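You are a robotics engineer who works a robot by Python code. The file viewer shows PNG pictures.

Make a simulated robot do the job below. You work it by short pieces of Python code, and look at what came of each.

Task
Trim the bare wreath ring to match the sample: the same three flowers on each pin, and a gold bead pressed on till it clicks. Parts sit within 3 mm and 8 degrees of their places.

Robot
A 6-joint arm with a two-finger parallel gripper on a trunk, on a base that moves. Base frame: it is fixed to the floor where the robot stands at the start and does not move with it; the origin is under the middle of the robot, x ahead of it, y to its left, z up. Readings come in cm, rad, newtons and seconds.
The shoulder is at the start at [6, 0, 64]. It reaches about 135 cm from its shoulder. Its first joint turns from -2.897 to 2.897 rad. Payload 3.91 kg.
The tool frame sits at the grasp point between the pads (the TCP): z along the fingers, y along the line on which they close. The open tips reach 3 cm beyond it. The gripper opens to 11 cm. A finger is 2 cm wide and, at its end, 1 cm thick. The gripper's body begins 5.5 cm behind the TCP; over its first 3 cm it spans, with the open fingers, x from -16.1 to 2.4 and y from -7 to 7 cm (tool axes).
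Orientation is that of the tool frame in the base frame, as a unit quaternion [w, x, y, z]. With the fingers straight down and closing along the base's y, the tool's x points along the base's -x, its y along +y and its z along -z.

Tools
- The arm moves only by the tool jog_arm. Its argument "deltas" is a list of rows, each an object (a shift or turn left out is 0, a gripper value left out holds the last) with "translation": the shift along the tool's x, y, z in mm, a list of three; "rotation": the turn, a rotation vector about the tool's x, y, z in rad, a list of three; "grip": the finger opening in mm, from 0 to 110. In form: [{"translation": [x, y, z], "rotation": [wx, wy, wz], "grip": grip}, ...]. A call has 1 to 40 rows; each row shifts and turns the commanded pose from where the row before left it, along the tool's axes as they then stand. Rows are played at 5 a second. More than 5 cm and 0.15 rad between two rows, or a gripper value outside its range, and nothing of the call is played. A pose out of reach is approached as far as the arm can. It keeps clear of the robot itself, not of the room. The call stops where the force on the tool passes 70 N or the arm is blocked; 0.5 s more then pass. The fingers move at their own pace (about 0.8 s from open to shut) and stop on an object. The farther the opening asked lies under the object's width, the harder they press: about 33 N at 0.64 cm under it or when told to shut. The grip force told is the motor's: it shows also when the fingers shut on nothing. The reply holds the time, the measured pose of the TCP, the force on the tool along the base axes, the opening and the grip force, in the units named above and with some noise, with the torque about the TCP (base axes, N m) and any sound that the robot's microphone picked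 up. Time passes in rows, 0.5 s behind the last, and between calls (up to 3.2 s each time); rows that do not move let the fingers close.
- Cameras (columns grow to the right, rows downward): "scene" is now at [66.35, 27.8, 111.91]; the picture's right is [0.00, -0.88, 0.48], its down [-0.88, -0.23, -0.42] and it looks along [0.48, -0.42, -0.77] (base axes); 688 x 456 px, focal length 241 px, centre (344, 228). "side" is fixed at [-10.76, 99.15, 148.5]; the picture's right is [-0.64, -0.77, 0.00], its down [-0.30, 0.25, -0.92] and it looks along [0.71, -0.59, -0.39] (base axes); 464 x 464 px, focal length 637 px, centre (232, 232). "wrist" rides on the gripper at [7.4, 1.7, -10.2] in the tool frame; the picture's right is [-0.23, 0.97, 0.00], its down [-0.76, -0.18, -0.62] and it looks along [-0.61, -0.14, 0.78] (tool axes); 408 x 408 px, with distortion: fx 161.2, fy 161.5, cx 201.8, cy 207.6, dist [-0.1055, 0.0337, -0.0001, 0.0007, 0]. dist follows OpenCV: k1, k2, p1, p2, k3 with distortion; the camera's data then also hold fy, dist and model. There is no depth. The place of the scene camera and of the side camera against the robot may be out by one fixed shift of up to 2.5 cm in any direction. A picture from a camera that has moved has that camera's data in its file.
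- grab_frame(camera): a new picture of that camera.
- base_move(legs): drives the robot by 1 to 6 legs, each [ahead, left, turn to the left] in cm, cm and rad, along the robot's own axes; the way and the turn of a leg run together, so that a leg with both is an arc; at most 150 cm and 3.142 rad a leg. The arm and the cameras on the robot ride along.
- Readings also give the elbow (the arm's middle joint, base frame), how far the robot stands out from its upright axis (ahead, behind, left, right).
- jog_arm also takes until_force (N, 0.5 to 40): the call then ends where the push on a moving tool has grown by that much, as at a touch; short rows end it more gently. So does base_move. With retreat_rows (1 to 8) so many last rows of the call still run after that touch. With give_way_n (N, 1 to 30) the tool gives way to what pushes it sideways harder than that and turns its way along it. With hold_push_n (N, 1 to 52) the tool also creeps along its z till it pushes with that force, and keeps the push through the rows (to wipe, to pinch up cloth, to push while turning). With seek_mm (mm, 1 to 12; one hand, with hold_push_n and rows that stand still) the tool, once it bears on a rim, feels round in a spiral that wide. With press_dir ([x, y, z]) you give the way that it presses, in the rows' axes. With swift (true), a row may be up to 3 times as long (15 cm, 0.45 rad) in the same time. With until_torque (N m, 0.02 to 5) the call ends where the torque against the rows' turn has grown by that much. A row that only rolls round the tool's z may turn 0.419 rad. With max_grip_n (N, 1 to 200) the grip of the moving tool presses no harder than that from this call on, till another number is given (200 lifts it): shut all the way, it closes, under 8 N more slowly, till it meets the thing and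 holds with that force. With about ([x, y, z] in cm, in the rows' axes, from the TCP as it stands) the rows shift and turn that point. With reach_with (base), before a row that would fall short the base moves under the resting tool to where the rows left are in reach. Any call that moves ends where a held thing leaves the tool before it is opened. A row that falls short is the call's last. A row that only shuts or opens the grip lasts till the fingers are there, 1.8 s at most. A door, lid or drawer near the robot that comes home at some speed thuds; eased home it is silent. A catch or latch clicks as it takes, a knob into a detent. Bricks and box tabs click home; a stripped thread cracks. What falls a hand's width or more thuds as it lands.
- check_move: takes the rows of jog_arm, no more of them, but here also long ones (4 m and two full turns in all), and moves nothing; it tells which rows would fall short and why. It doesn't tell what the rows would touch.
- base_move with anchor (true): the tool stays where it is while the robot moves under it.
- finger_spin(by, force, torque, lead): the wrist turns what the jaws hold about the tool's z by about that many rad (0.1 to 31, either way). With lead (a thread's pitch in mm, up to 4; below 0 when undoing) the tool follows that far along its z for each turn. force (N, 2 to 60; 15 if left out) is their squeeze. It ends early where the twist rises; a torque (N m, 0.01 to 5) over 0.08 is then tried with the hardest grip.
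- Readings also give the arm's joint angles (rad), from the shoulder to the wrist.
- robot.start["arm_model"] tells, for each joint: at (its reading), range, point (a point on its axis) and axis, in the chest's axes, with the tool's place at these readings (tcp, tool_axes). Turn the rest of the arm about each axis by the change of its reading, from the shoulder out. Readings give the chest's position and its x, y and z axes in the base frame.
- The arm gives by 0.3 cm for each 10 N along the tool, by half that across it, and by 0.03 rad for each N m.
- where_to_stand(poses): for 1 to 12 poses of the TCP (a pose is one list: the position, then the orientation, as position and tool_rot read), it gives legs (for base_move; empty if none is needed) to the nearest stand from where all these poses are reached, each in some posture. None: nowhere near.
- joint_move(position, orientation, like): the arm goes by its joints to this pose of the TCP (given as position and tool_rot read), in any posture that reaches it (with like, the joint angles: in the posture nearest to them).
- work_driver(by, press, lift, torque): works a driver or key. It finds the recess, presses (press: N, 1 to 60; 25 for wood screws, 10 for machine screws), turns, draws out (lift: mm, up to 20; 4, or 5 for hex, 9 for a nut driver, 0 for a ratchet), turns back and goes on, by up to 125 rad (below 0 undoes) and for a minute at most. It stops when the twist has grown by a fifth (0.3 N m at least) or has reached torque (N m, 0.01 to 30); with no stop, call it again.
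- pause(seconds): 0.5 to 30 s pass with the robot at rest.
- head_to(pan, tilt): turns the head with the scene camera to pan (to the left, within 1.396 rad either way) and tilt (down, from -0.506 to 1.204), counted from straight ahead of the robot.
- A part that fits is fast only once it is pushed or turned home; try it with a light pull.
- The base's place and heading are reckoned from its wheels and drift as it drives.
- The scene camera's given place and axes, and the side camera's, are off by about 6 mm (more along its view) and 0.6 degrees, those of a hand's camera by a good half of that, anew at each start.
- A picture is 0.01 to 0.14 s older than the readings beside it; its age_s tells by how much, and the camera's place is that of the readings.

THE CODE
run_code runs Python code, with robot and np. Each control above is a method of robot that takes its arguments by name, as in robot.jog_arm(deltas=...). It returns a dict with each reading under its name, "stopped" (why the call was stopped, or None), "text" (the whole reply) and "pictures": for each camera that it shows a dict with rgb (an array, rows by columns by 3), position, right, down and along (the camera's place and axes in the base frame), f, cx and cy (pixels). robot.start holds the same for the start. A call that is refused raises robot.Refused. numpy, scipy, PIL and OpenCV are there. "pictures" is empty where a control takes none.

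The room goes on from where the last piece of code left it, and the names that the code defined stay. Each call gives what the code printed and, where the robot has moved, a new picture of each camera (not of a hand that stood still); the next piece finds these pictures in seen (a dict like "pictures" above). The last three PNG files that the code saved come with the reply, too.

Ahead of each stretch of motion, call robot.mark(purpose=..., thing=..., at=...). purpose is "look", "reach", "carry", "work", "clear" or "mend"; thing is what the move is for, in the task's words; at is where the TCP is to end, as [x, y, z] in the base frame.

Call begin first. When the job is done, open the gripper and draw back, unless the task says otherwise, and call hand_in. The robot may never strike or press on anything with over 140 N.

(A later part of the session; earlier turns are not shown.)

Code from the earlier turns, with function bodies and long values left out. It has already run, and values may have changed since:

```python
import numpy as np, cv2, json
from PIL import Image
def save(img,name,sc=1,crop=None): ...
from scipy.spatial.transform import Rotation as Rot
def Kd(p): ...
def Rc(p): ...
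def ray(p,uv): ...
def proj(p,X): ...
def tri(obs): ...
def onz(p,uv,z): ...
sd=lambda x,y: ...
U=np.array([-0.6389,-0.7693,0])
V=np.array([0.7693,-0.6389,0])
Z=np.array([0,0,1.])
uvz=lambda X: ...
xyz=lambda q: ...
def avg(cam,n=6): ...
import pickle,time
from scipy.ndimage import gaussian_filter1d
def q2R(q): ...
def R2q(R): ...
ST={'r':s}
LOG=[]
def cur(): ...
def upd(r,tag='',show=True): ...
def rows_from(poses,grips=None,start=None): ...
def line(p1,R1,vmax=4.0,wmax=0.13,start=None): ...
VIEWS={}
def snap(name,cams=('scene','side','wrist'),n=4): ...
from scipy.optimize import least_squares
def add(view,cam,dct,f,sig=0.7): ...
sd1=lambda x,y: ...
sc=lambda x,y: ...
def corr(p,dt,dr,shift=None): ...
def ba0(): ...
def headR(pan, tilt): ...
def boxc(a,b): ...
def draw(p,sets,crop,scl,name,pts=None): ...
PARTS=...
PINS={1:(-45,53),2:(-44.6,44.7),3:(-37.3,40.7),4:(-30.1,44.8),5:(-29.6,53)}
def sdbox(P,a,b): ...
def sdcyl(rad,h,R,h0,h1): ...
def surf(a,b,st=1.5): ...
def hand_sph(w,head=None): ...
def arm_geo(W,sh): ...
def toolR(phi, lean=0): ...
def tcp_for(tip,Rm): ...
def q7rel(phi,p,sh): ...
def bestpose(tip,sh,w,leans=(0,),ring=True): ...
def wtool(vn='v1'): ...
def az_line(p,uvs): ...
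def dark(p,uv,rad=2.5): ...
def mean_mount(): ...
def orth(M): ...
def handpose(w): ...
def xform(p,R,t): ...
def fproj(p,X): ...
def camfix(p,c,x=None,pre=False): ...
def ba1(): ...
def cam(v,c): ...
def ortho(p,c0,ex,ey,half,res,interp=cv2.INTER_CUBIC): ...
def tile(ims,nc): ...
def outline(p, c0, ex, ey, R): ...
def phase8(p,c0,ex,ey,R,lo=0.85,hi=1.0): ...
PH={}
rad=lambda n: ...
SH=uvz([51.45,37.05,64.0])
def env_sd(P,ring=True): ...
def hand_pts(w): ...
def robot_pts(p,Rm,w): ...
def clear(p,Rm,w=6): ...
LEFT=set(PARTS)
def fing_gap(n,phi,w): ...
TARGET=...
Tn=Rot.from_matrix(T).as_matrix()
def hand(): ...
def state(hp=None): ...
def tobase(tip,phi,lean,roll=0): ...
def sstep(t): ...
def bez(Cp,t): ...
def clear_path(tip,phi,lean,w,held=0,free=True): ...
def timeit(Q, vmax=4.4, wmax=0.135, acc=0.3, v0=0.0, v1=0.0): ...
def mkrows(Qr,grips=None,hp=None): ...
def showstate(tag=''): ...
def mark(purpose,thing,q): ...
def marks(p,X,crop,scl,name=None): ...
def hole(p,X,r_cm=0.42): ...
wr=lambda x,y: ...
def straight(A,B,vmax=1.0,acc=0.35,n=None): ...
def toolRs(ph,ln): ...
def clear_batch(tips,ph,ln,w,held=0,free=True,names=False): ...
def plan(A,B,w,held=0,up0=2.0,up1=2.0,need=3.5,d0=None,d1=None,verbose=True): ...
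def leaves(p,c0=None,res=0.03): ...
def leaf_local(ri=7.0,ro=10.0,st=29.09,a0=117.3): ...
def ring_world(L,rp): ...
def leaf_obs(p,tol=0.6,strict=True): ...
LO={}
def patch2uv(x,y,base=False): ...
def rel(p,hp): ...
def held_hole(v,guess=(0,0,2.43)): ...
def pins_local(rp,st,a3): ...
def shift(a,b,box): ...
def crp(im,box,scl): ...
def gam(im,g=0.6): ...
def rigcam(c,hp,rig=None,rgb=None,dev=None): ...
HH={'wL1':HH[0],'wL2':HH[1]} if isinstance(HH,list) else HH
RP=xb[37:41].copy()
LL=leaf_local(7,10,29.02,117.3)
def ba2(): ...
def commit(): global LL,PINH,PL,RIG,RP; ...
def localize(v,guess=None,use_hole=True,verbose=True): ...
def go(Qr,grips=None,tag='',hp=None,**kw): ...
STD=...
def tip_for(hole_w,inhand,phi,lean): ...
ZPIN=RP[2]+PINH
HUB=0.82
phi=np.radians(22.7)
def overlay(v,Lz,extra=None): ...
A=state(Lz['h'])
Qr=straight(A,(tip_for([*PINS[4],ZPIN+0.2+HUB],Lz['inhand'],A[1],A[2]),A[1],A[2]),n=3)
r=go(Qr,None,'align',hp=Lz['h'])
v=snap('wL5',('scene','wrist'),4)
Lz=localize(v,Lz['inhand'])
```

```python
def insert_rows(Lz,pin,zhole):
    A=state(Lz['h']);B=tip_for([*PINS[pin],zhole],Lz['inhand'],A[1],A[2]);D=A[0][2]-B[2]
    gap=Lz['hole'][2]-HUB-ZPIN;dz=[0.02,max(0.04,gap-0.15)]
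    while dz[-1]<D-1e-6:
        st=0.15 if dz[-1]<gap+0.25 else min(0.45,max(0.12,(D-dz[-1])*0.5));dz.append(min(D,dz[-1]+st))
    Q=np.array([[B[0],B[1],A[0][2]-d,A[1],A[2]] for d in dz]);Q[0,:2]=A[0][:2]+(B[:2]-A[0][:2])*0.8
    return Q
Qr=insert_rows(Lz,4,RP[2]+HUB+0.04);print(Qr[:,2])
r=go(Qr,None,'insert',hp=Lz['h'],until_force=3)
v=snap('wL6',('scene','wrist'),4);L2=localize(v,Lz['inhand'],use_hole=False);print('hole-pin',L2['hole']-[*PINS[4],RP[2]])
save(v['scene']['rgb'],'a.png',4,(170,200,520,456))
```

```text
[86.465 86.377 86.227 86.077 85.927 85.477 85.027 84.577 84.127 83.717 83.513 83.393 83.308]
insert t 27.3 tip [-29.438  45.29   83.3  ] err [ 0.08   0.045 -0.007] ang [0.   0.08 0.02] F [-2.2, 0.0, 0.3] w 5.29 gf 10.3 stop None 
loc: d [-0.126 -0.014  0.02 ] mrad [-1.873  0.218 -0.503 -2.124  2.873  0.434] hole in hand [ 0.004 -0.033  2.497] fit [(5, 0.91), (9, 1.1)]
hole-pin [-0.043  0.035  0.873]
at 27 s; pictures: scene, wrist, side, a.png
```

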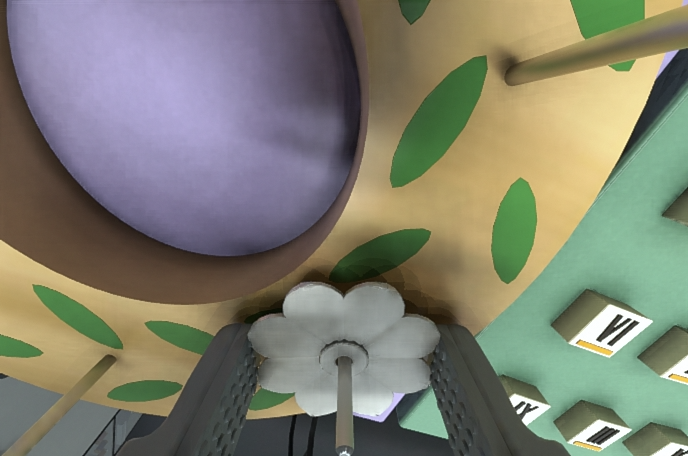

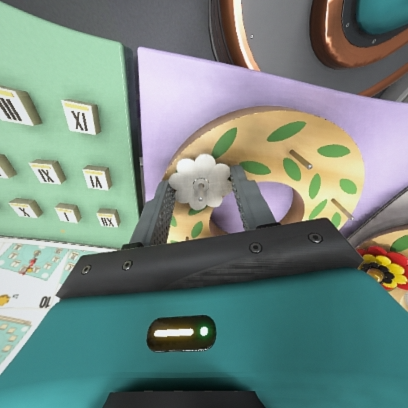

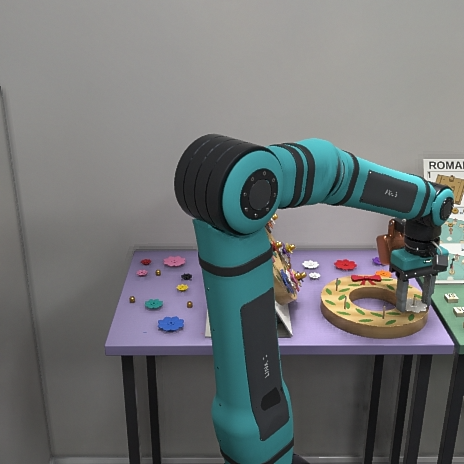

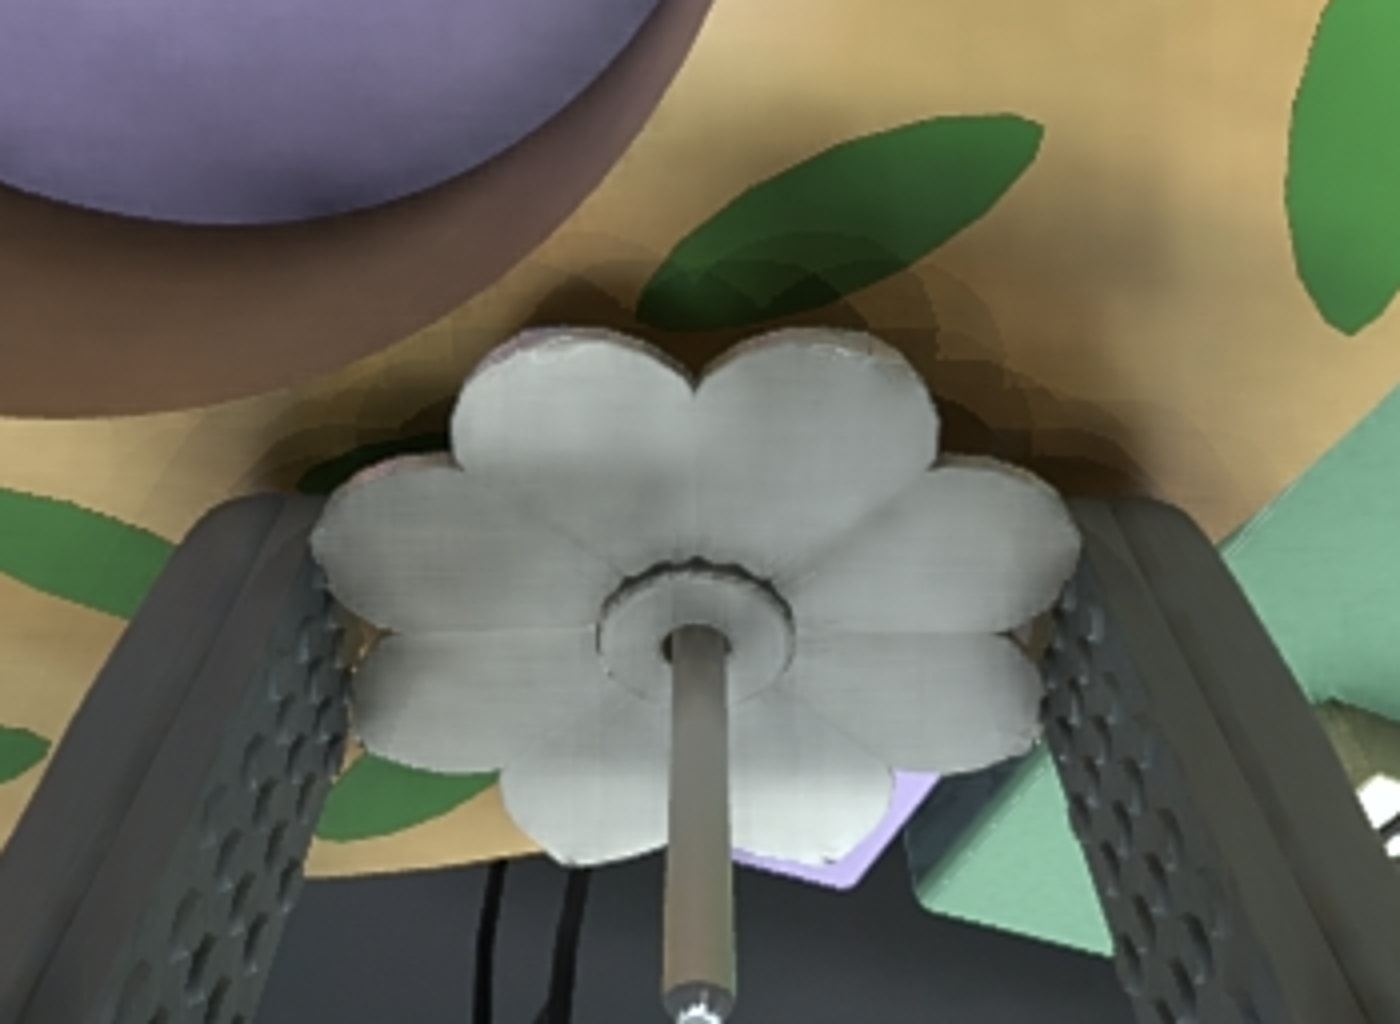

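```python
PLACED={i:[] for i in PINS}
def release(name,pin,w,rise=3.3):
    A=state();top=np.r_[A[0]+Z*rise,A[1],A[2]]
    Qr=np.vstack([np.r_[A[0],A[1],A[2]],straight(A,(top[:3],A[1],A[2]),vmax=1.3)])
    mark('clear',NAME(name),top);hp=hand()
    rows=[{'grip':float(w*10)}]+mkrows(Qr[1:],None,hp)
    r=upd(robot.jog_arm(deltas=rows),'release',show=False);print('release t',r['time'],'w',r['grip_width'],'F',r['contact_force'],r['stopped'],{k:v for k,v in r.items() if k not in STD})
    PLACED[pin].append(name);LEFT.discard(name)
def NAME(n): return 'gold bead' if n.startswith('bead') else {'L':'large','M':'medium','S':'small'}[n[-1]]+' '+n[:-1]+' flower'
release('whiteL',4,6.8)
v=snap('wL7',('scene','wrist'),4);L2=localize(v,use_hole=False)
def check_img(L2,pin,zs,name='a.png'):
    ims=[]
    for p in L2['cs']:
        for z,R_,ph in zs:
            im=ortho(p,Tn.T@np.r_[PINS[pin],RP[2]+z],U,V,3.3,0.015).copy()
            for k in range(8):
                a=np.radians(ph+45*k);cv2.circle(im,(int(220+R_/0.015*np.cos(a)),int(220-R_/0.015*np.sin(a))),3,(0,255,0),-1)
            cv2.circle(im,(220,220),3,(255,0,255),-1);ims.append(im)
    Image.fromarray(np.hstack(ims)).save(name)
check_img(L2,4,[(0.77,2.9,0)])
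```

```text
release t 28.9 w 6.8 F [-0.5, 0.4, 0.5] None {}
loc: d [0.038 0.09  0.   ] mrad [-1.559 -0.719 -0.453 -1.462  2.125  0.673] hole in hand [0.  0.  2.5] fit [(7, 0.5), (12, 0.92)]
at 29 s; pictures: scene, wrist, side, a.png
```

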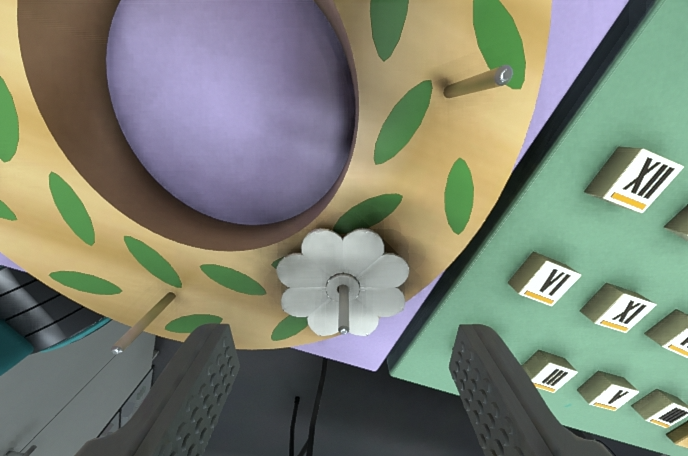

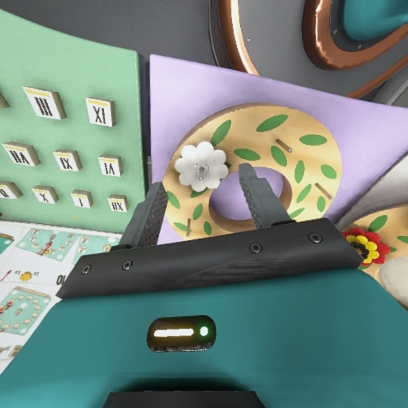

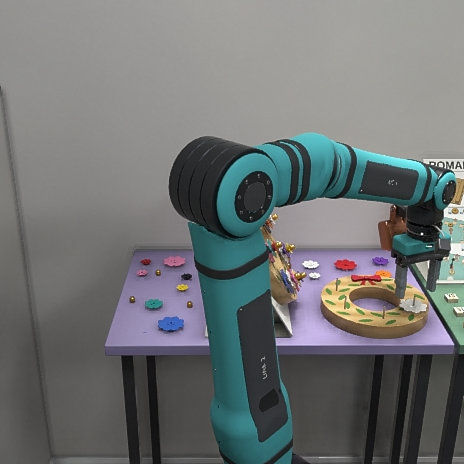

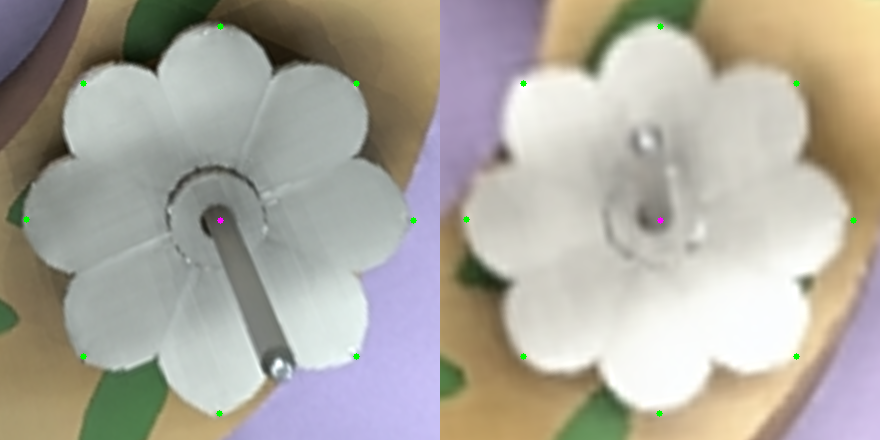

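```python
for vn in('wL4','wL5','wL6','wL7'):
    L_=localize(VIEWS[vn],use_hole=False,verbose=False)
    for p,c in zip(L_['cs'],('scene','wrist')): LO[vn,c]=leaf_obs(p)
    if vn in('wL4','wL5'): HH[vn]=held_hole(VIEWS[vn],(0,0,2.5))[1]
xb,names,vs,(rig,dv,hps,Cs,XX)=ba2();commit();ZPIN=RP[2]+PINH
print(rig,xb[24],xb[37:41],xb[41:49]);print(vs);print(dv*np.r_[1,1,1,[1000]*6]);print(np.array(list(PINS.values())))
# leaf outline in the leaf's own radial frame
def sample(p,X):
    sh=X.shape[:-1];q=fproj(p,X.reshape(-1,3)).astype(np.float32)
    n=len(q);pad=(-n)%1000;qq=np.vstack([q,np.zeros((pad,2),np.float32)]).reshape(-1,1000,2)
    I=cv2.remap(p['rgb'].astype(np.float32),qq[...,0],qq[...,1],cv2.INTER_LINEAR,borderValue=(np.nan,)*3).reshape(-1,3)[:n]
    return I.reshape(*sh,3)
TH=np.radians(np.arange(0,360,3));prof={0:[],1:[]}
for vn in('wL2','wL5','wL6','wL7'):
    p=dict(Cs[vn,'scene']);p['rgb']=VIEWS[vn]['scene']['rgb']
    for i,_,_ in LO[vn,'scene']:
        a0=np.arctan2(LL[i,1],LL[i,0]);rr=np.arange(0.2,1.9,0.01)
        X=LL[i]+np.stack([np.outer(np.cos(TH+a0),rr),np.outer(np.sin(TH+a0),rr),np.zeros((len(TH),len(rr)))],-1)
        I=sample(p,ring_world(X.reshape(-1,3),RP).reshape(X.shape));d=I[...,1]-I[...,0]
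        g=-np.gradient(gaussian_filter1d(np.nan_to_num(d),3,axis=1),axis=1);prof[i//11].append(rr[g.argmax(1)])
import matplotlib;matplotlib.use('Agg');import matplotlib.pyplot as plt
OUT={k:np.median(prof[k],0) for k in prof}
fig,ax=plt.subplots(1,2,figsize=(12,6))
for k in(0,1):
    for pr in prof[k]: ax[k].plot(pr*np.cos(TH),pr*np.sin(TH),'.',ms=1,c='gray')
    ax[k].plot(OUT[k]*np.cos(TH),OUT[k]*np.sin(TH),'r');ax[k].axis('equal')
plt.savefig('a.png',dpi=90);plt.close()
```

```text
{('v0', 'scene'): 0.88, ('v1a', 'scene'): 0.78, ('v1', 'scene'): 0.62, ('v1', 'side'): 0.53, ('v0', 'wrist'): 0.82, ('v2a', 'scene'): 0.39, ('v2', 'scene'): 0.5, ('v2', 'wrist'): 0.54, ('v1', 'wrist'): 0.68, ('wL0', 'scene'): 0.32, ('wL0', 'wrist'): 0.44, ('wL1', 'scene'): 0.26, ('wL1', 'wrist'): 0.58, ('wL2', 'wrist'): 0.76, ('wL2', 'scene'): 0.6, ('wL4', 'scene'): 0.82, ('wL4', 'wrist'): 0.85, ('wL5', 'scene'): 0.95, ('wL5', 'wrist'): 1.82, ('wL6', 'scene'): 2.08, ('wL6', 'wrist'): 1.07, ('wL7', 'scene'): 0.83, ('wL7', 'wrist'): 0.93}
[[ 0.471  1.126  0.883 -0.411  0.707  1.302 -0.695 -0.8   -0.256 -0.699  0.717 -0.226  0.159  0.529  0.87  -1.069 -2.346  0.892  0.508 -1.347]
 [-0.625  0.429 -0.903  0.16  -0.592 -0.235 -0.57   0.409 -0.03  -0.223 -0.243 -0.346 -0.484  0.108  1.382  0.032  1.329 -0.73   0.696 -0.048]]
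[-0.007 -1.595 -0.818 -0.407]
{'wrist': array([ 7.244,  1.725, -9.805, -0.492, -0.61 ,  1.722]), 'scene': array([-6.542, -0.096, -2.457, -0.327,  0.321, -1.547])} 80.77933305979904 [-36.713  49.731  82.94    0.009] [  7.002  10.003  28.996 117.3     8.512  57.963 -90.218   2.964]
['v0', 'v1', 'v1a', 'v2', 'v2a', 'wL0', 'wL1', 'wL2', 'wL4', 'wL5', 'wL6', 'wL7']
[[-0.009  0.019 -0.024 -0.614 -0.359  0.033  0.743 -0.988  0.375]
 [-0.002  0.004  0.011  0.272 -0.233 -0.325 -0.292 -0.001  0.181]
 [-0.001 -0.013  0.009 -0.275  0.284 -0.141  0.242  0.163 -0.066]
 [-0.013  0.008 -0.07   2.142  0.563  0.15   1.715 -0.803 -0.781]
 [ 0.024  0.011 -0.025  0.338 -0.95   0.594 -0.409 -1.605 -0.316]
 [ 0.003  0.005 -0.018 -0.027  0.687  0.203  0.115 -0.929 -0.63 ]
 [-0.028 -0.012  0.04  -2.735 -0.296 -0.102 -0.403 -0.392  0.328]
 [-0.013 -0.001  0.082  0.546  0.199  0.309 -0.729 -0.151  0.827]
 [ 0.012  0.04   0.013 -0.409  0.317  1.317 -1.99  -0.367  0.477]
 [ 0.04   0.003 -0.024 -0.483  0.788 -1.482 -2.815 -3.008 -1.249]
 [ 0.024  0.092  0.03  -2.252  1.136  1.094 -2.644 -0.033  0.507]
 [ 0.008 -0.085  0.007 -2.031  0.079  0.473 -1.448 -0.117  0.466]]
[[-44.389  53.409]
 [-43.903  45.175]
 [-36.665  41.219]
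 [-29.472  45.256]
 [-29.079  53.495]]
Traceback (most recent call last):
  File "code34", line 22, in <module>
    import matplotlib;matplotlib.use('Agg');import matplotlib.pyplot as plt
    ^^^^^^^^^^^^^^^^^
ModuleNotFoundError: No module named 'matplotlib'
at 29 s; pictures: none, as the robot has not moved
```

```python
OUT={k:np.median(prof[k],0) for k in prof}
im=np.full((500,1000,3),255,np.uint8)
for k in(0,1):
    for pr in prof[k]:
        for x,y in zip(pr*np.cos(TH),pr*np.sin(TH)): cv2.circle(im,(int(250+500*k+x*150),int(250-y*150)),1,(150,150,150),-1)
    cv2.polylines(im,[np.int32(np.c_[250+500*k+OUT[k]*np.cos(TH)*150,250-OUT[k]*np.sin(TH)*150])],True,(255,0,0),1)
Image.fromarray(im).save('b.png')
def build_edges(ri=5.5,ro=11.5):
    P=[];N=[];K=[]
    for k in(0,1):
        o=(OUT[k]+np.roll(OUT[k],60))/2;xy=np.c_[o*np.cos(TH),o*np.sin(TH)];xy=np.vstack([xy,xy[:1]]);s_=np.r_[0,np.cumsum(np.linalg.norm(np.diff(xy,axis=0),axis=1))]
        f=lambda t:np.c_[np.interp(t%s_[-1],s_,xy[:,0]),np.interp(t%s_[-1],s_,xy[:,1])]
        t=np.arange(28)*s_[-1]/28;pt=f(t);tg=f(t+.1)-f(t-.1);tg/=np.linalg.norm(tg,axis=1)[:,None];nr=np.c_[tg[:,1],-tg[:,0]]
        ok=np.linalg.norm(pt,axis=1)<1.42;pt,nr=pt[ok],nr[ok]
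        for i in range(11*k,11*k+11):
            R=Rot.from_rotvec([0,0,np.arctan2(LL[i,1],LL[i,0])]);P.append(LL[i]+R.apply(np.c_[pt,0*pt[:,0]]));N.append(R.apply(np.c_[nr,0*nr[:,0]]));K+=[0]*len(pt)
    for r_,sg,n,kk in((ri,-1,60,1),(ro,1,110,2)):
        a=np.arange(n)*2*np.pi/n;e=np.c_[np.cos(a),np.sin(a),0*a];P.append(e*r_);N.append(e*sg);K+=[kk]*n
    return np.vstack(P),np.vstack(N),np.array(K)
EP,EN,EK=build_edges()
def hidden(p,X,h,w,heldr):
    # rays cut by flowers on the ring, pins, the bow, fingers, gripper body or the held part
    o=Tn@p['position'];Xu=X@Tn.T;d=o-Xu;hid=np.zeros(len(X),bool)
    def disc(c,z,r):
        t=(z-Xu[:,2])/d[:,2];q=Xu[:,:2]+d[:,:2]*t[:,None];return (t>0)&(np.linalg.norm(q-c,axis=1)<r)
    for i,L in PLACED.items():
        for z in np.arange(.1,3.9 if len(L)==4 else 3.1,.25): hid|=disc(np.array(PINS[i]),RP[2]+z,0.38 if z>HUB*len(L) and len(L)<4 else 0.9)
        for k,n in enumerate(L[:3]): hid|=disc(np.array(PINS[i]),RP[2]+HUB*k+.75,rad(n)+.15)
    Xl=Rot.from_rotvec([0,0,-RP[3]]).apply(Xu-RP[:3]);hid|=(np.abs(Xl[:,0])<4.3)&(Xl[:,1]>7.0)|(np.abs(Xl[:,0])<2.3)&(Xl[:,1]>5.8)
    oh=h[1].inv().apply(p['position']-h[0]);Xh=h[1].inv().apply(X-h[0])
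    for z in np.arange(-6,3.05,.3):
        t=(z-oh[2])/(Xh[:,2]-oh[2]);q=oh[:2]+(Xh[:,:2]-oh[:2])*t[:,None];ok=(t>0)&(t<1)
        hid|=ok&(np.abs(q[:,0])<1.2)&(np.abs(q[:,1])>w/2-.2)&(np.abs(q[:,1])<w/2+(1.2 if z>0.3 else 1.8))
        if z<-5.3: hid|=ok&(np.abs(q[:,0])<2.6)&(np.abs(q[:,1])<6)
        if heldr and z>1.9: hid|=ok&(np.linalg.norm(q,axis=1)<heldr+.3)
    if oh[2]<-6:
        t=(-5.5-oh[2])/(Xh[:,2]-oh[2]);hid|=oh[0]+(Xh[:,0]-oh[0])*t<2.6
    return hid
def edge_obs(p,h,w,heldr,rng=0.22):
    X=ring_world(EP,RP);N=Rot.from_rotvec([0,0,RP[3]]).apply(EN)@Tn;zc=(X-p['position'])@p['along']
    cosv=zc/np.linalg.norm(X-p['position'],axis=1);ok=(cosv>0.45)&~hidden(p,X,h,w,heldr)
    idx=np.where(ok)[0];X=X[idx];N=N[idx];q=fproj(p,X);tg=fproj(p,X+np.cross(Z,N)*.02)-q;tg/=np.linalg.norm(tg,axis=1)[:,None];n=np.c_[tg[:,1],-tg[:,0]]
    dn=((fproj(p,X+N*.02)-q)*n).sum(1)/.02;n*=np.sign(dn)[:,None];ppc=np.abs(dn)
    half=np.clip(rng*ppc,2.0,9)+1.5;t=np.linspace(-1,1,41);S=q[:,None]+n[:,None]*(half[:,None]*t)[...,None]
    I=cv2.remap(p['rgb'].astype(np.float32),S[...,0].astype(np.float32),S[...,1].astype(np.float32),cv2.INTER_LINEAR)
    H_,W_=p['rgb'].shape[:2];inside=(S.min((1,2))>1)&(S[...,0].max(1)<W_-2)&(S[...,1].max(1)<H_-2)
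    a=I[:,:5].mean(1);b=I[:,-5:].mean(1);nm=lambda c:c/(c.sum(1,keepdims=True)+10)
    wood=lambda c:(nm(c)[:,0]-nm(c)[:,1]>-0.005)&(nm(c)[:,0]-nm(c)[:,1]<0.12)&(nm(c)[:,1]-nm(c)[:,2]>0.04)
    green=lambda c:(nm(c)[:,1]-nm(c)[:,0]>0.03)&(nm(c)[:,1]-nm(c)[:,2]>0.05)
    k=EK[idx];good=inside&(ppc>3.5)&np.where(k==0,green(a)&wood(b),wood(a)&(np.linalg.norm(a-b,axis=1)>35))
    m=((I-a[:,None])*(b-a)[:,None]).sum(2)/(((b-a)**2).sum(1)[:,None]+1e-6);mc=np.clip((m-.5)*2+.5,0,1)
    off=(np.trapezoid(1-mc,t,axis=1)-1)*half
    good&=(np.abs(np.diff(mc,axis=1)).sum(1)<1.15)&(np.abs(off)<half-1.2)&(((mc>0.02)&(mc<.98)).sum(1)*half/20<2.6)
    return idx[good],(q+n*off[:,None])[good],n[good],ppc[good]
def edge_res(p,E,bias,dr=(0,0),dz=0):
    idx,q,n,ppc=E;P=EP[idx]+EN[idx]*np.array([0,dr[0],dr[1]])[EK[idx]][:,None]+np.outer(EK[idx]>0,[0,0,dz])
    e=((fproj(p,ring_world(P,RP))-q)*n).sum(1)+np.where(EK[idx]==0,bias,0)
    return e/np.hypot(0.25,0.012*ppc)/np.where(EK[idx]==0,1,1.5)
RIM={'dr':(0,0),'dz':0}
def localize(v,guess=None,use_hole=True,verbose=True,heldr=None,holefn=None):
    h0=handpose(v['wrist']);x=np.zeros(14);x[9:12]=guess if guess is not None else (0,0,2.5);g0=x[9:12].copy();w=v['r']['grip_width']
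    if heldr is None: heldr=w/2*1.09 if v['r']['grasp_force']>2 else 0
    x[6:9]=(-0.0015,0,0.0005)
    def cams(x):
        h=(h0[0]+x[:3],Rot.from_rotvec(x[3:6])*h0[1]);return h,[rigcam(c,h,rgb=v[c]['rgb'],dev=x[6:9]) for c in('scene','wrist')]
    for it,rng in enumerate((0.35,0.2,0.15)):
        h,cs=cams(x);Es=[edge_obs(p,h,w,heldr,rng) for p in cs]
        uv=[(holefn or hole)(p,h[0]+h[1].apply(x[9:12])) for p in cs] if use_hole else None
        def res(x,det=False):
            h,cs=cams(x);r=[];d=[]
            for j,(p,E) in enumerate(zip(cs,Es)):
                e=edge_res(p,E,x[12+j],**RIM);r.append(e);d.append((len(e),round(float(np.median(np.abs(e))*1.48),2)))
            if uv is not None:
                for p,q in zip(cs,uv):
                    if q is not None: r.append((fproj(p,h[0]+h[1].apply(x[9:12]))[0]-q)/0.25);d.append(r[-1].round(1))
            if det: return d
            return np.concatenate(r+[x[:9]/np.r_[.2,.2,.1,[.002]*3,.002,.002,.001],(x[9:12]-g0)/0.3,x[12:]/.3])
        o=least_squares(res,x,loss='cauchy' if it else 'soft_l1',f_scale=1.5,x_scale=np.r_[[.1]*3,[.003]*6,[.1]*3,.2,.2],max_nfev=25);x=o.x
    h,cs=cams(x);Hw=Tn@(h[0]+h[1].apply(x[9:12]))
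    if verbose: print('loc: d',Tn@x[:3],'mrad',(x[3:9]*1000).round(1),'in hand',x[9:12],'fit',res(x,True))
    return {'h':h,'cs':cs,'hole':Hw,'inhand':x[9:12].copy(),'h0':h0,'Es':Es,'x':x}
PLACED[4]=[]
t0=time.time();LZ={}
for vn in('wL2','wL4','wL5','wL6','wL7'):
    if vn=='wL7': PLACED[4]=['whiteL']
    LZ[vn]=L_=localize(VIEWS[vn],(0,-.03,2.5),use_hole=vn not in('wL6','wL7'));print('   ',vn,L_['hole']-[*PINS[4],ZPIN],L_['x'][12:],[[round(float(np.median((edge_res(p,E,0)*1.5*np.hypot(.25,.012*E[3])/E[3])[EK[E[0]]==k])),3) if (EK[E[0]]==k).any() else None for k in(1,2)] for p,E in zip(L_['cs'],L_['Es'])])
print(time.time()-t0)
def overlay(v,Lz,extra=None,name='a.png'):
    out=[]
    for p,E,crop,scl in zip(Lz['cs'],Lz['Es'],((0,0,688,456),(90,60,330,260)),(1.4,456*1.4/200)):
        X=np.vstack([ring_world(PL+[0,0,PINH],RP),Tn.T@Lz['hole']]);im=marks(p,X[(X-p['position'])@p['along']>1],crop,scl)
        for q in E[1]: cv2.circle(im,tuple(int(round(t)) for t in (q+.5-np.array(crop[:2]))*scl),1,(255,0,0),-1)
        out.append(im)
    h=min(o.shape[0] for o in out);Image.fromarray(np.hstack([o[:h] for o in out])).save(name)
overlay(VIEWS['wL5'],LZ['wL5'])
```

```text
loc: d [ 0.013 -0.014  0.097] mrad [ 1.3  1.1 -0.9 -0.8 -0.9 -0.2] in hand [-0.044 -0.045  2.513] fit [(518, 0.59), (370, 0.43), array([-0.3, -0. ]), array([-1.2,  0.1])]
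    wL2 [ 0.183 -0.203  7.916] [0.154 0.074] [[-0.014, 0.032], [-0.026, 0.011]]
loc: d [-0.051 -0.023  0.031] mrad [-0.6  1.1  0.6 -1.7 -0.9 -0.1] in hand [-0.045 -0.03   2.513] fit [(311, 0.53), (336, 0.49), array([-0.2, -0. ]), array([-0.8,  0.1])]
    wL4 [-0.164  0.125  1.184] [0.27  0.095] [[-0.014, 0.023], [-0.015, 0.011]]
loc: d [-0.057  0.078 -0.033] mrad [ 0.4  1.6 -0.7 -1.9 -0.6 -0.5] in hand [-0.043 -0.03   2.508] fit [(306, 0.54), (337, 0.49), array([-0.2, -0. ]), array([-0.8,  0.1])]
    wL5 [-0.043 -0.039  1.088] [0.287 0.113] [[-0.012, 0.026], [-0.024, 0.014]]
loc: d [-0.084 -0.043  0.041] mrad [-0.5  2.7  0.  -2.4 -1.1 -0.1] in hand [ 0.   -0.03  2.5 ] fit [(174, 0.45), (247, 0.46)]
    wL6 [-0.016 -0.004 -2.063] [0.409 0.133] [[-0.008, 0.041], [-0.019, 0.012]]
loc: d [0.067 0.059 0.015] mrad [-0.5  0.6 -0.6 -1.5 -0.8 -0.3] in hand [-0.   -0.03  2.5 ] fit [(299, 0.6), (372, 0.47)]
    wL7 [ 0.024 -0.031  1.241] [0.288 0.091] [[-0.016, 0.026], [-0.02, 0.017]]
3.309724807739258
at 29 s; pictures: b.png, a.png
```

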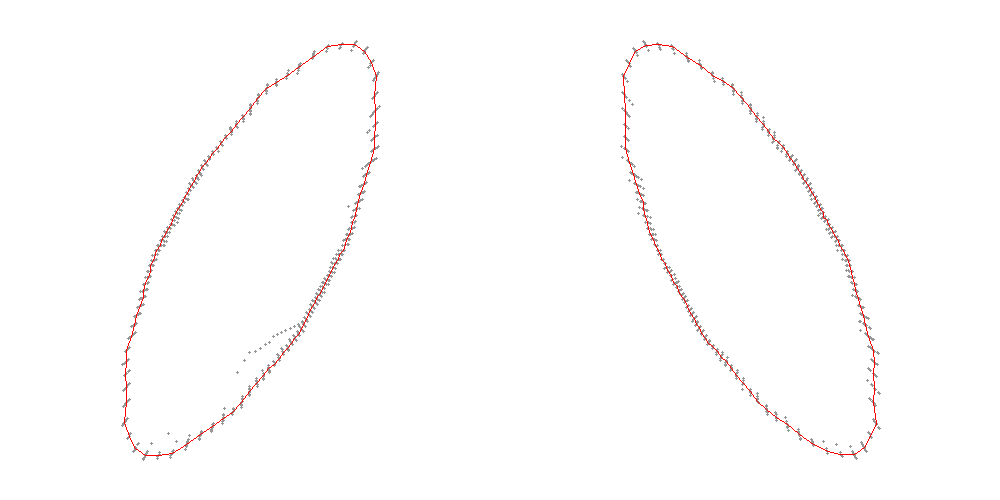

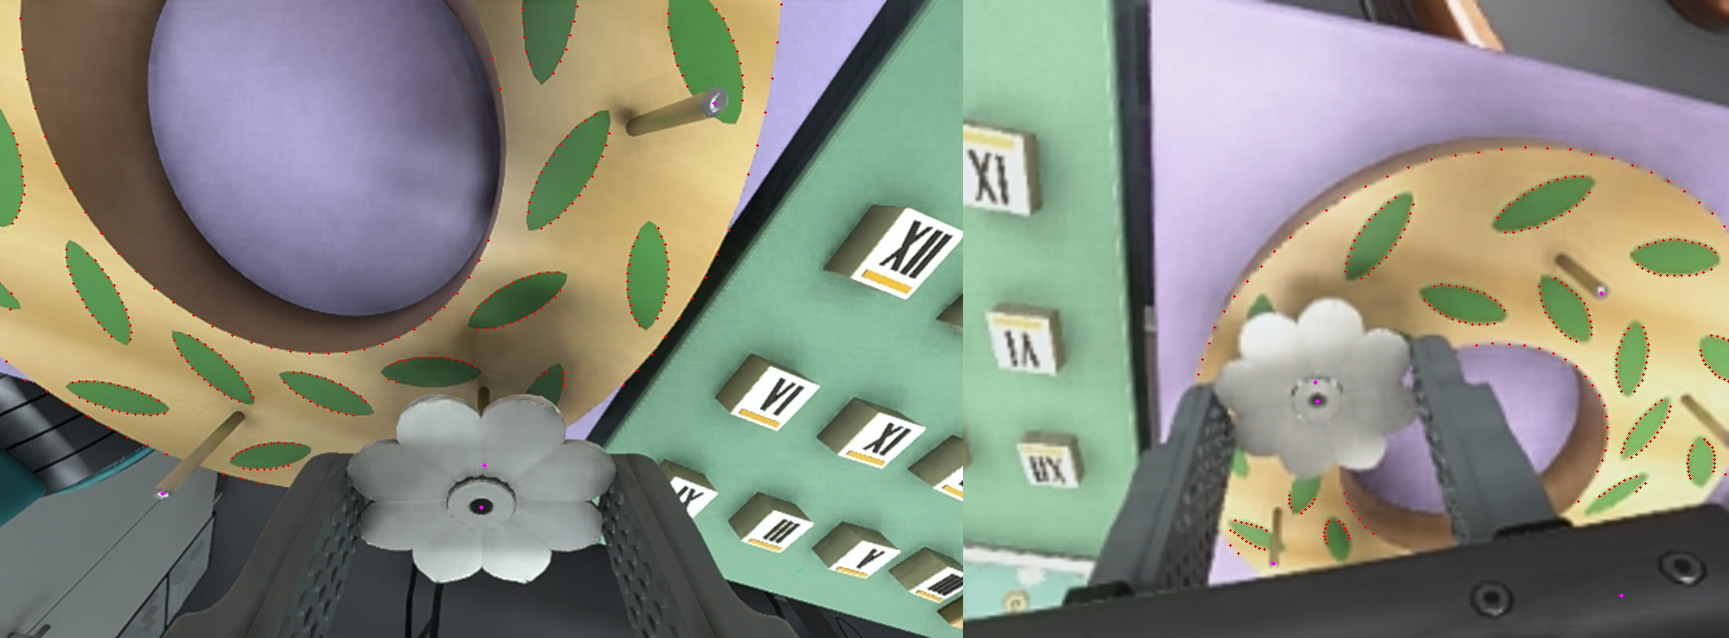

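```python
WHERE={n:(i,k) for i,t in TARGET.items() for k,n in enumerate(t)}
ZT=79.96;YC=-0.03
def ztip(ln): return ZT+max(0.33,0.16+abs(np.sin(ln)))
def wopen(n): return 2*rad(n)*(1 if n.startswith('bead') else .924)+(1.3 if not n.startswith('bead') else 1.2)
def options(n,pin,k,phi_prev,top=4,leans=(0,5,-5,8,-8,12,-12,16,-16,20,-20,24,-24)):
    w=wopen(n);bead=n.startswith('bead')
    phs=np.radians([(PH[n]+22.5)%45+45*j for j in range(-4,4)] if not bead else np.arange(-180,180,15))
    pls=np.radians([(22.5 if k!=1 else 0)+45*j for j in range(-4,4)] if not bead else np.arange(-180,180,15));out=[]
    pk=np.array([*PARTS[n],0.]);pl=np.array([*PINS[pin],0.]);al=lambda p:np.arctan2(-(p[0]-SH[0]),p[1]-SH[1])
    for ln in np.radians(leans):
        pk[2]=ztip(ln);pl[2]=pk[2]-ZT+RP[2]+HUB*k
        c1,n1=clear_batch(np.tile(pk,(len(phs),1)),phs,ln+0*phs,w,free=False,names=True)
        c2=np.min([clear_batch(np.tile(pl+[0,0,dz],(len(pls),1)),pls,ln+0*pls,w,free=False) for dz in(0,3.5)],0)
        for a,ca,na in zip(phs,c1,n1):
            if abs(q7rel(a,pk,SH))>2.6 or fing_gap(n,a,w)<0.45: continue
            au=al(pk)+q7rel(a,pk,SH)
            for b,cb in zip(pls,c2):
                if abs(q7rel(b,pl,SH))>2.6: continue
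                bu=al(pl)+q7rel(b,pl,SH)
                cost=3*max(0,2.6-ca)**2+3*max(0,2.8-cb)**2+abs(np.degrees(ln))*0.13+0.8*(abs(au-phi_prev)+abs(bu-au))
                out.append((round(cost,2),round(np.degrees(a),1),round(np.degrees(ln)),round(np.degrees(b),1),round(ca,1),na,round(cb,1)))
    out.sort();return [tuple(float(t) if not isinstance(t,str) else str(t) for t in o) for o in out[:top]]
prev=22.5
for n in ['blueL','pinkL','tealM','redS','redL','blackL','whiteM','orangeM','whiteS','purpleM','yellowM','blackS','pinkS','yellowS']:
    o=options(n,*WHERE[n],np.radians(prev),3);print(n,WHERE[n],*o,sep='\n    ');prev=o[0][3]
```

```text
blueL
    (2, 0)
    (1.79, 3.1, -8.0, 22.5, 2.3, 'fore-board', 2.8)
    (1.91, 3.1, -8.0, -22.5, 2.3, 'fore-board', 2.7)
    (2.1, 3.1, -12.0, 22.5, 3.0, 'fore-board', 3.5)
pinkL
    (1, 0)
    (1.96, -87.2, 0.0, -67.5, 2.4, 'body-wall', 4.6)
    (2.04, -87.2, 0.0, -112.5, 2.4, 'body-wall', 3.6)
    (2.56, -87.2, -5.0, -67.5, 2.4, 'body-wall', 3.7)
tealM
    (1, 1)
    (0.31, -85.3, 0.0, -90.0, 3.2, 'fore-board', 3.8)
    (0.44, -40.3, 0.0, -45.0, 3.2, 'fore-board', 4.0)
    (0.81, -85.3, 0.0, -45.0, 3.2, 'fore-board', 4.0)
redS
    (1, 2)
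    (0.59, -102.5, 0.0, -112.5, 2.3, 'body-wall', 4.1)
    (0.94, -102.5, 0.0, -67.5, 2.3, 'body-wall', 5.3)
    (1.02, -102.5, 5.0, -112.5, 2.5, 'body-wall', 4.7)
redL
    (3, 0)
    (0.63, -79.5, 0.0, -67.5, 4.1, 'body-wall', 3.8)
    (0.92, -79.5, 0.0, -112.5, 4.1, 'body-wall', 4.9)
    (0.99, -124.5, 5.0, -112.5, 2.6, 'wcam-wall', 4.6)
blackL
    (5, 0)
    (4.17, -86.9, 24.0, -67.5, 2.2, 'fing-board', 3.4)
    (4.26, -86.9, 24.0, -112.5, 2.2, 'fing-board', 5.1)
    (5.03, -86.9, 20.0, -67.5, 1.8, 'body-board', 3.8)
whiteM
    (2, 1)
    (0.31, -75.1, 0.0, -90.0, 3.6, 'head-wall', 3.4)
    (0.53, -75.1, 0.0, -45.0, 3.6, 'head-wall', 4.4)
    (0.94, -75.1, 0.0, -135.0, 3.6, 'head-wall', 4.2)
orangeM
    (5, 1)
    (1.26, -164.1, 0.0, -180.0, 3.4, 'body-instr', 4.6)
    (1.44, -164.1, 0.0, -135.0, 3.4, 'body-instr', 5.3)
    (1.7, 15.9, 0.0, 0.0, 3.4, 'body-instr', 6.2)
whiteS
    (5, 2)
    (2.27, -79.4, 5.0, -67.5, 2.5, 'wcam-sring', 6.2)
    (2.56, -79.4, 5.0, -112.5, 2.5, 'wcam-sring', 7.4)
    (2.61, -79.4, 8.0, -67.5, 3.3, 'wcam-sring', 5.8)
purpleM
    (4, 1)
    (4.06, -4.5, -24.0, 0.0, 2.6, 'head-wall', 5.4)
    (4.57, -4.5, -24.0, -45.0, 2.6, 'head-wall', 5.4)
    (4.69, -4.5, -24.0, 45.0, 2.6, 'head-wall', 6.7)
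yellowM
    (3, 1)
    (4.84, -89.0, -24.0, -90.0, 2.4, 'body-wall', 2.5)
    (5.12, -89.0, -24.0, -45.0, 2.4, 'body-wall', 6.0)
    (5.15, -89.0, -24.0, -135.0, 2.4, 'body-wall', 5.4)
blackS
    (3, 2)
    (2.55, -42.2, -12.0, -22.5, 2.5, 'fore-board', 7.1)
    (2.63, -42.2, -12.0, -67.5, 2.5, 'fore-board', 7.0)
    (2.9, -42.2, -8.0, -22.5, 2.0, 'fore-board', 6.5)
pinkS
    (2, 2)
    (0.44, -38.1, 0.0, -22.5, 3.8, 'head-wall', 4.1)
    (0.63, -38.1, 0.0, -67.5, 3.8, 'head-wall', 3.1)
    (1.06, -83.1, 0.0, -67.5, 6.8, 'fore-board', 3.1)
yellowS
    (4, 2)
    (2.41, 71.6, 8.0, 67.5, 2.8, 'fore-board', 5.5)
    (2.42, 26.6, 12.0, 22.5, 2.4, 'fore-board', 3.7)
    (2.66, 71.6, 5.0, 67.5, 2.1, 'fore-board', 5.9)
at 29 s; pictures: none, as the robot has not moved
```

```python
ZPET=ZT+0.77;ZHOLE=ZT+0.83
def grasp_tip(c,phi,ln,bead=False):
    Rm=toolR(phi,ln);zt=ztip(ln);zc=ZT+0.6 if bead else ZPET;d=(zc-zt)/np.cos(ln);sh=0
    if abs(ln)>0.01 and not bead:
        hi=min(1/np.cos(ln),(zc-zt)/abs(np.sin(ln))*np.cos(ln)+(zc-zt)*abs(np.tan(ln)));sh=(1/np.cos(ln)-hi)/2
    xh=toolR(phi,0)[:,0]
    return np.array([c[0],c[1],zc])+Rm[:,2]*d-Rm[:,1]*YC+xh*sh*np.sign(ln)*-1*SHS
SHS=1
def settle(Qr,n=1): return np.vstack([Qr]+[Qr[-1]]*n)
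JOB={}
def plan_reach(n,phi,ln,need=3.5,up0=1.0):
    phi,ln=np.radians([phi,ln]);g=grasp_tip(PARTS[n],phi,ln,n.startswith('bead'));w=wopen(n)
    Q=plan(state(),(g+[0,0,1.7],phi,ln),max(w,ST['r']['grip_width']),up0=up0,up1=1.5,need=need)
    JOB.update(n=n,phi=phi,ln=ln,w=w,g=g,Qr=timeit(Q));chk=robot.check_move(deltas=mkrows(JOB['Qr']))['text'];print(len(JOB['Qr']),'rows;',chk)
    assert chk.startswith('every') and len(JOB['Qr'])<=40
def do_reach(minclear=1.7):
    assert ST['minclear']>minclear,ST['minclear']
    n=JOB['n'];Qr=JOB['Qr'];mark('reach',NAME(n),np.r_[JOB['g'],JOB['phi'],JOB['ln']])
    r=go(Qr,[None]*2+[JOB['w']*10]*(len(Qr)-2),'reach',max_grip_n=12);assert r['stopped'] is None
DEV=np.array([-0.0015,-0.0007,-0.0002])
def see_part(n=None):
    n=n or JOB['n'];v=snap(n+'_h',('scene','wrist'),4);h=handpose(v['wrist']);cs=[rigcam(c,h,rgb=v[c]['rgb'],dev=DEV) for c in('scene','wrist')]
    X0=Tn.T@np.r_[PARTS[n],ZHOLE]
    # coarse search on the dark hole, then stereo
    uv=[];ims=[]
    for p in cs:
        im=ortho(p,X0,U,V,0.62,0.02,cv2.INTER_LINEAR).astype(float).max(2);g=cv2.GaussianBlur(im,(0,0),7)-cv2.GaussianBlur(im,(0,0),16);g=g[13:-13,13:-13]
        j,i=np.unravel_index(g.argmin(),g.shape);k=(g.shape[0]-1)/2;uv.append(hole(p,X0+(i-k)*.02*U-(j-k)*.02*V))
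    X,e=tri(list(zip(cs,uv)));c=Tn@X;c0=X-Z*0.06;phs=[phase8(p,c0,U,V,rad(n)) for p in cs]
    print('part',n,c-np.r_[PARTS[n],ZHOLE],e,'phase',np.round(phs,2).tolist(),'map',round(PH[n],1))
    z=sum(a*np.exp(8j*np.radians(p))*wt for (p,a),wt in zip(phs,(1,.7)));ph=np.degrees(np.angle(z))/8%45
    for p in cs:
        im=ortho(p,c0,U,V,4,0.02).copy();cv2.circle(im,(200,200),2,(255,0,255),-1)
        for k in range(8):
            a=np.radians(ph+45*k);cv2.circle(im,(int(200+rad(n)*50*np.cos(a)),int(200-rad(n)*50*np.sin(a))),2,(0,255,0),-1)
        ims.append(im)
    Image.fromarray(np.hstack(ims)).save('p.png');JOB.update(c=c,ph=ph,h=h,e=e)
for ln in(-24,24): print(ln,grasp_tip((0,0),0,np.radians(ln)),toolR(0,np.radians(ln))[:,0])
plan_reach('blueL',3.1,-8);do_reach();see_part()
```

```text
-24 [-0.03  -0.183 80.527] [ 0.    -0.914 -0.407]
24 [-0.03   0.183 80.527] [ 0.    -0.914  0.407]
plan: L 83 ends 2.3 3.1 min 2.3 fing-ring at 0 mid 3.5 all 2.6 fore-board top 110.9
24 rows; every row is in reach
reach t 34.2 tip [-80.345  43.279  81.977] err [ 0.14   0.089 -0.013] ang [ 0.18 -0.11  0.02] F [0.6, 0.6, 0.0] w 6.62 gf 0.1 stop None 
part blueL [0.159 0.089 0.003] [0.06, 0.06] phase [[27.31, 0.07], [25.77, 0.08]] map 25.6
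at 34 s; pictures: scene, wrist, side, p.png
```

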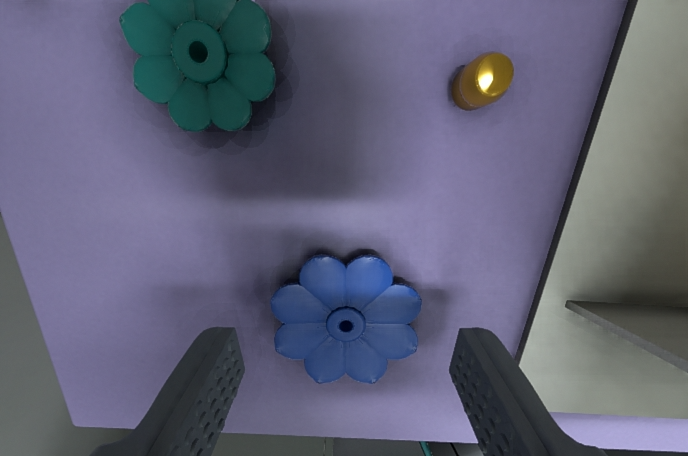

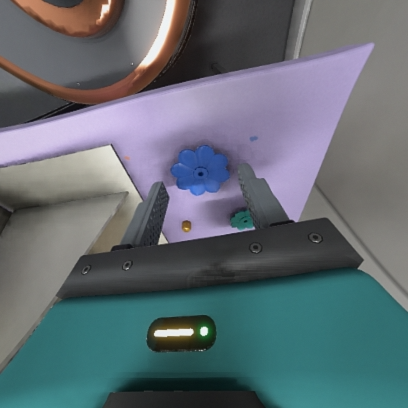

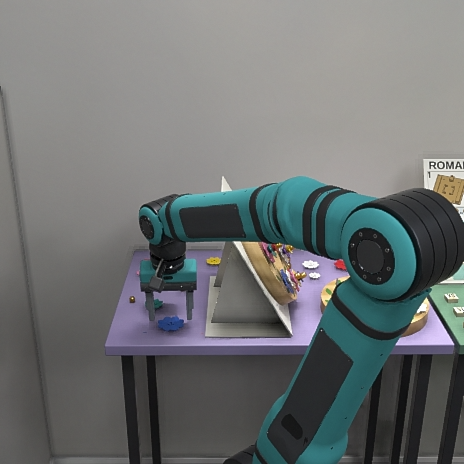

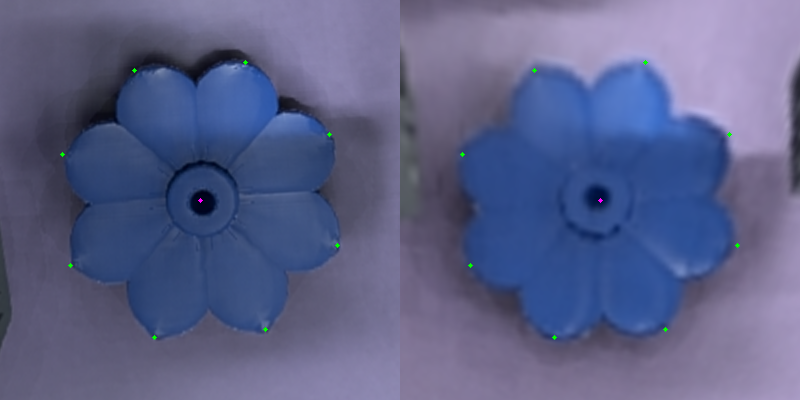

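```python
SHS=-1
def on_wrist_ray(v,h,c):
    p=rigcam('wrist',h,rgb=v['wrist']['rgb']);uv=hole(p,Tn.T@c);return Tn@onz(p,uv,c[2])
def do_grasp(force=12):
    n=JOB['n'];bead=n.startswith('bead');c=JOB['c'];assert np.linalg.norm(c[:2]-PARTS[n])<0.45 and abs(c[2]-ZHOLE)<0.25 and max(JOB['e'])<0.12
    A=state(JOB['h']);phi=JOB['phi']
    if not bead:
        c=on_wrist_ray(VIEWS[n+'_h'],JOB['h'],c);d=(JOB['ph']+22.5-np.degrees(phi)+22.5)%45-22.5;assert abs(d)<5;phi+=np.radians(d)
    g=grasp_tip(c,phi,JOB['ln'],bead)+[0,0,(c[2]-ZHOLE)*0.6]
    Qr=settle(straight(A,(g,phi,JOB['ln']),vmax=0.8),2)
    r=go(Qr,[None]*(len(Qr)-1)+[0],'grasp',hp=JOB['h'],max_grip_n=force);assert r['stopped'] is None
    v=snap(n+'_g',('scene','wrist'),3);S=state()
    JOB['inhand']=toolR(phi,JOB['ln']).T@(np.r_[c[:2],ZHOLE]-(g-[0,0,(c[2]-ZHOLE)*0.6]))+[0,0,3]
    if not bead: (X,e),uv=held_hole(v,JOB['inhand']);print('held',X,e,'expected',JOB['inhand']);JOB['inhand']=X
    Image.fromarray(np.hstack([crp(v['scene']['rgb'],(200,236,490,456),2.6),crp(v['wrist']['rgb'],(140,135,262,235),5.72)])).save('g.png')
def plan_carry(phi,pin=None,gap=0.5,need=3.5,up0=2.0):
    n=JOB['n'];pin=pin or WHERE[n][0];phi=np.radians(phi+0.3);ln=JOB['ln']
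    B=tip_for([*PINS[pin],ZPIN+gap+HUB],JOB['inhand'],phi,ln)
    Q=plan(state(),(B,phi,ln),ST['r']['grip_width'],held=rad(n),up0=up0,up1=2.0,need=need);Qr=settle(timeit(Q),1)
    JOB.update(pin=pin,Qr=Qr,php=phi);chk=robot.check_move(deltas=mkrows(Qr))['text'];print(len(Qr),'rows;',chk);assert chk.startswith('every') and len(Qr)<=40
def see_pin(tag='_p'):
    n=JOB['n'];v=snap(n+tag,('scene','wrist'),4);Lz=localize(v,JOB['inhand']);JOB['Lz']=Lz;JOB['inhand']=Lz['inhand']
    print('hole-pin',Lz['hole']-[*PINS[JOB['pin']],ZPIN+HUB]);overlay(v,Lz)
def do_carry(minclear=1.7):
    assert ST['minclear']>minclear,ST['minclear']
    n=JOB['n'];Qr=JOB['Qr'];pin=JOB['pin'];end=Qr[-1].copy();end[2]-=0.5+PINH-HUB*len(PLACED[pin])
    mark('carry',NAME(n)+' to the %s pin'%PINNAME[pin],end);r=go(Qr,None,'carry');assert r['stopped'] is None
PINNAME={1:'upper left',2:'lower left',3:'bottom',4:'lower right',5:'upper right'}
do_grasp();plan_carry(-22.5)
```

```text
grasp t 37.7 tip [-80.476  43.018  80.472] err [-0.09  -0.259  0.181] ang [ 0.18  0.2  -0.17] F [-0.3, 1.2, 1.4] w 5.33 gf 10.0 stop None {'mean force': [0.13, -0.02, 0.37]}
held [-0.071 -0.087  2.62 ] [0.07, 0.07] expected [-0.008 -0.03   2.496]
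plan: L 69 ends 2.7 4.9 min 2.7 fore-board at 0 mid 3.4 all 2.4 fore-board top 110.1
22 rows; every row is in reach
at 38 s; pictures: scene, wrist, side, g.png
```

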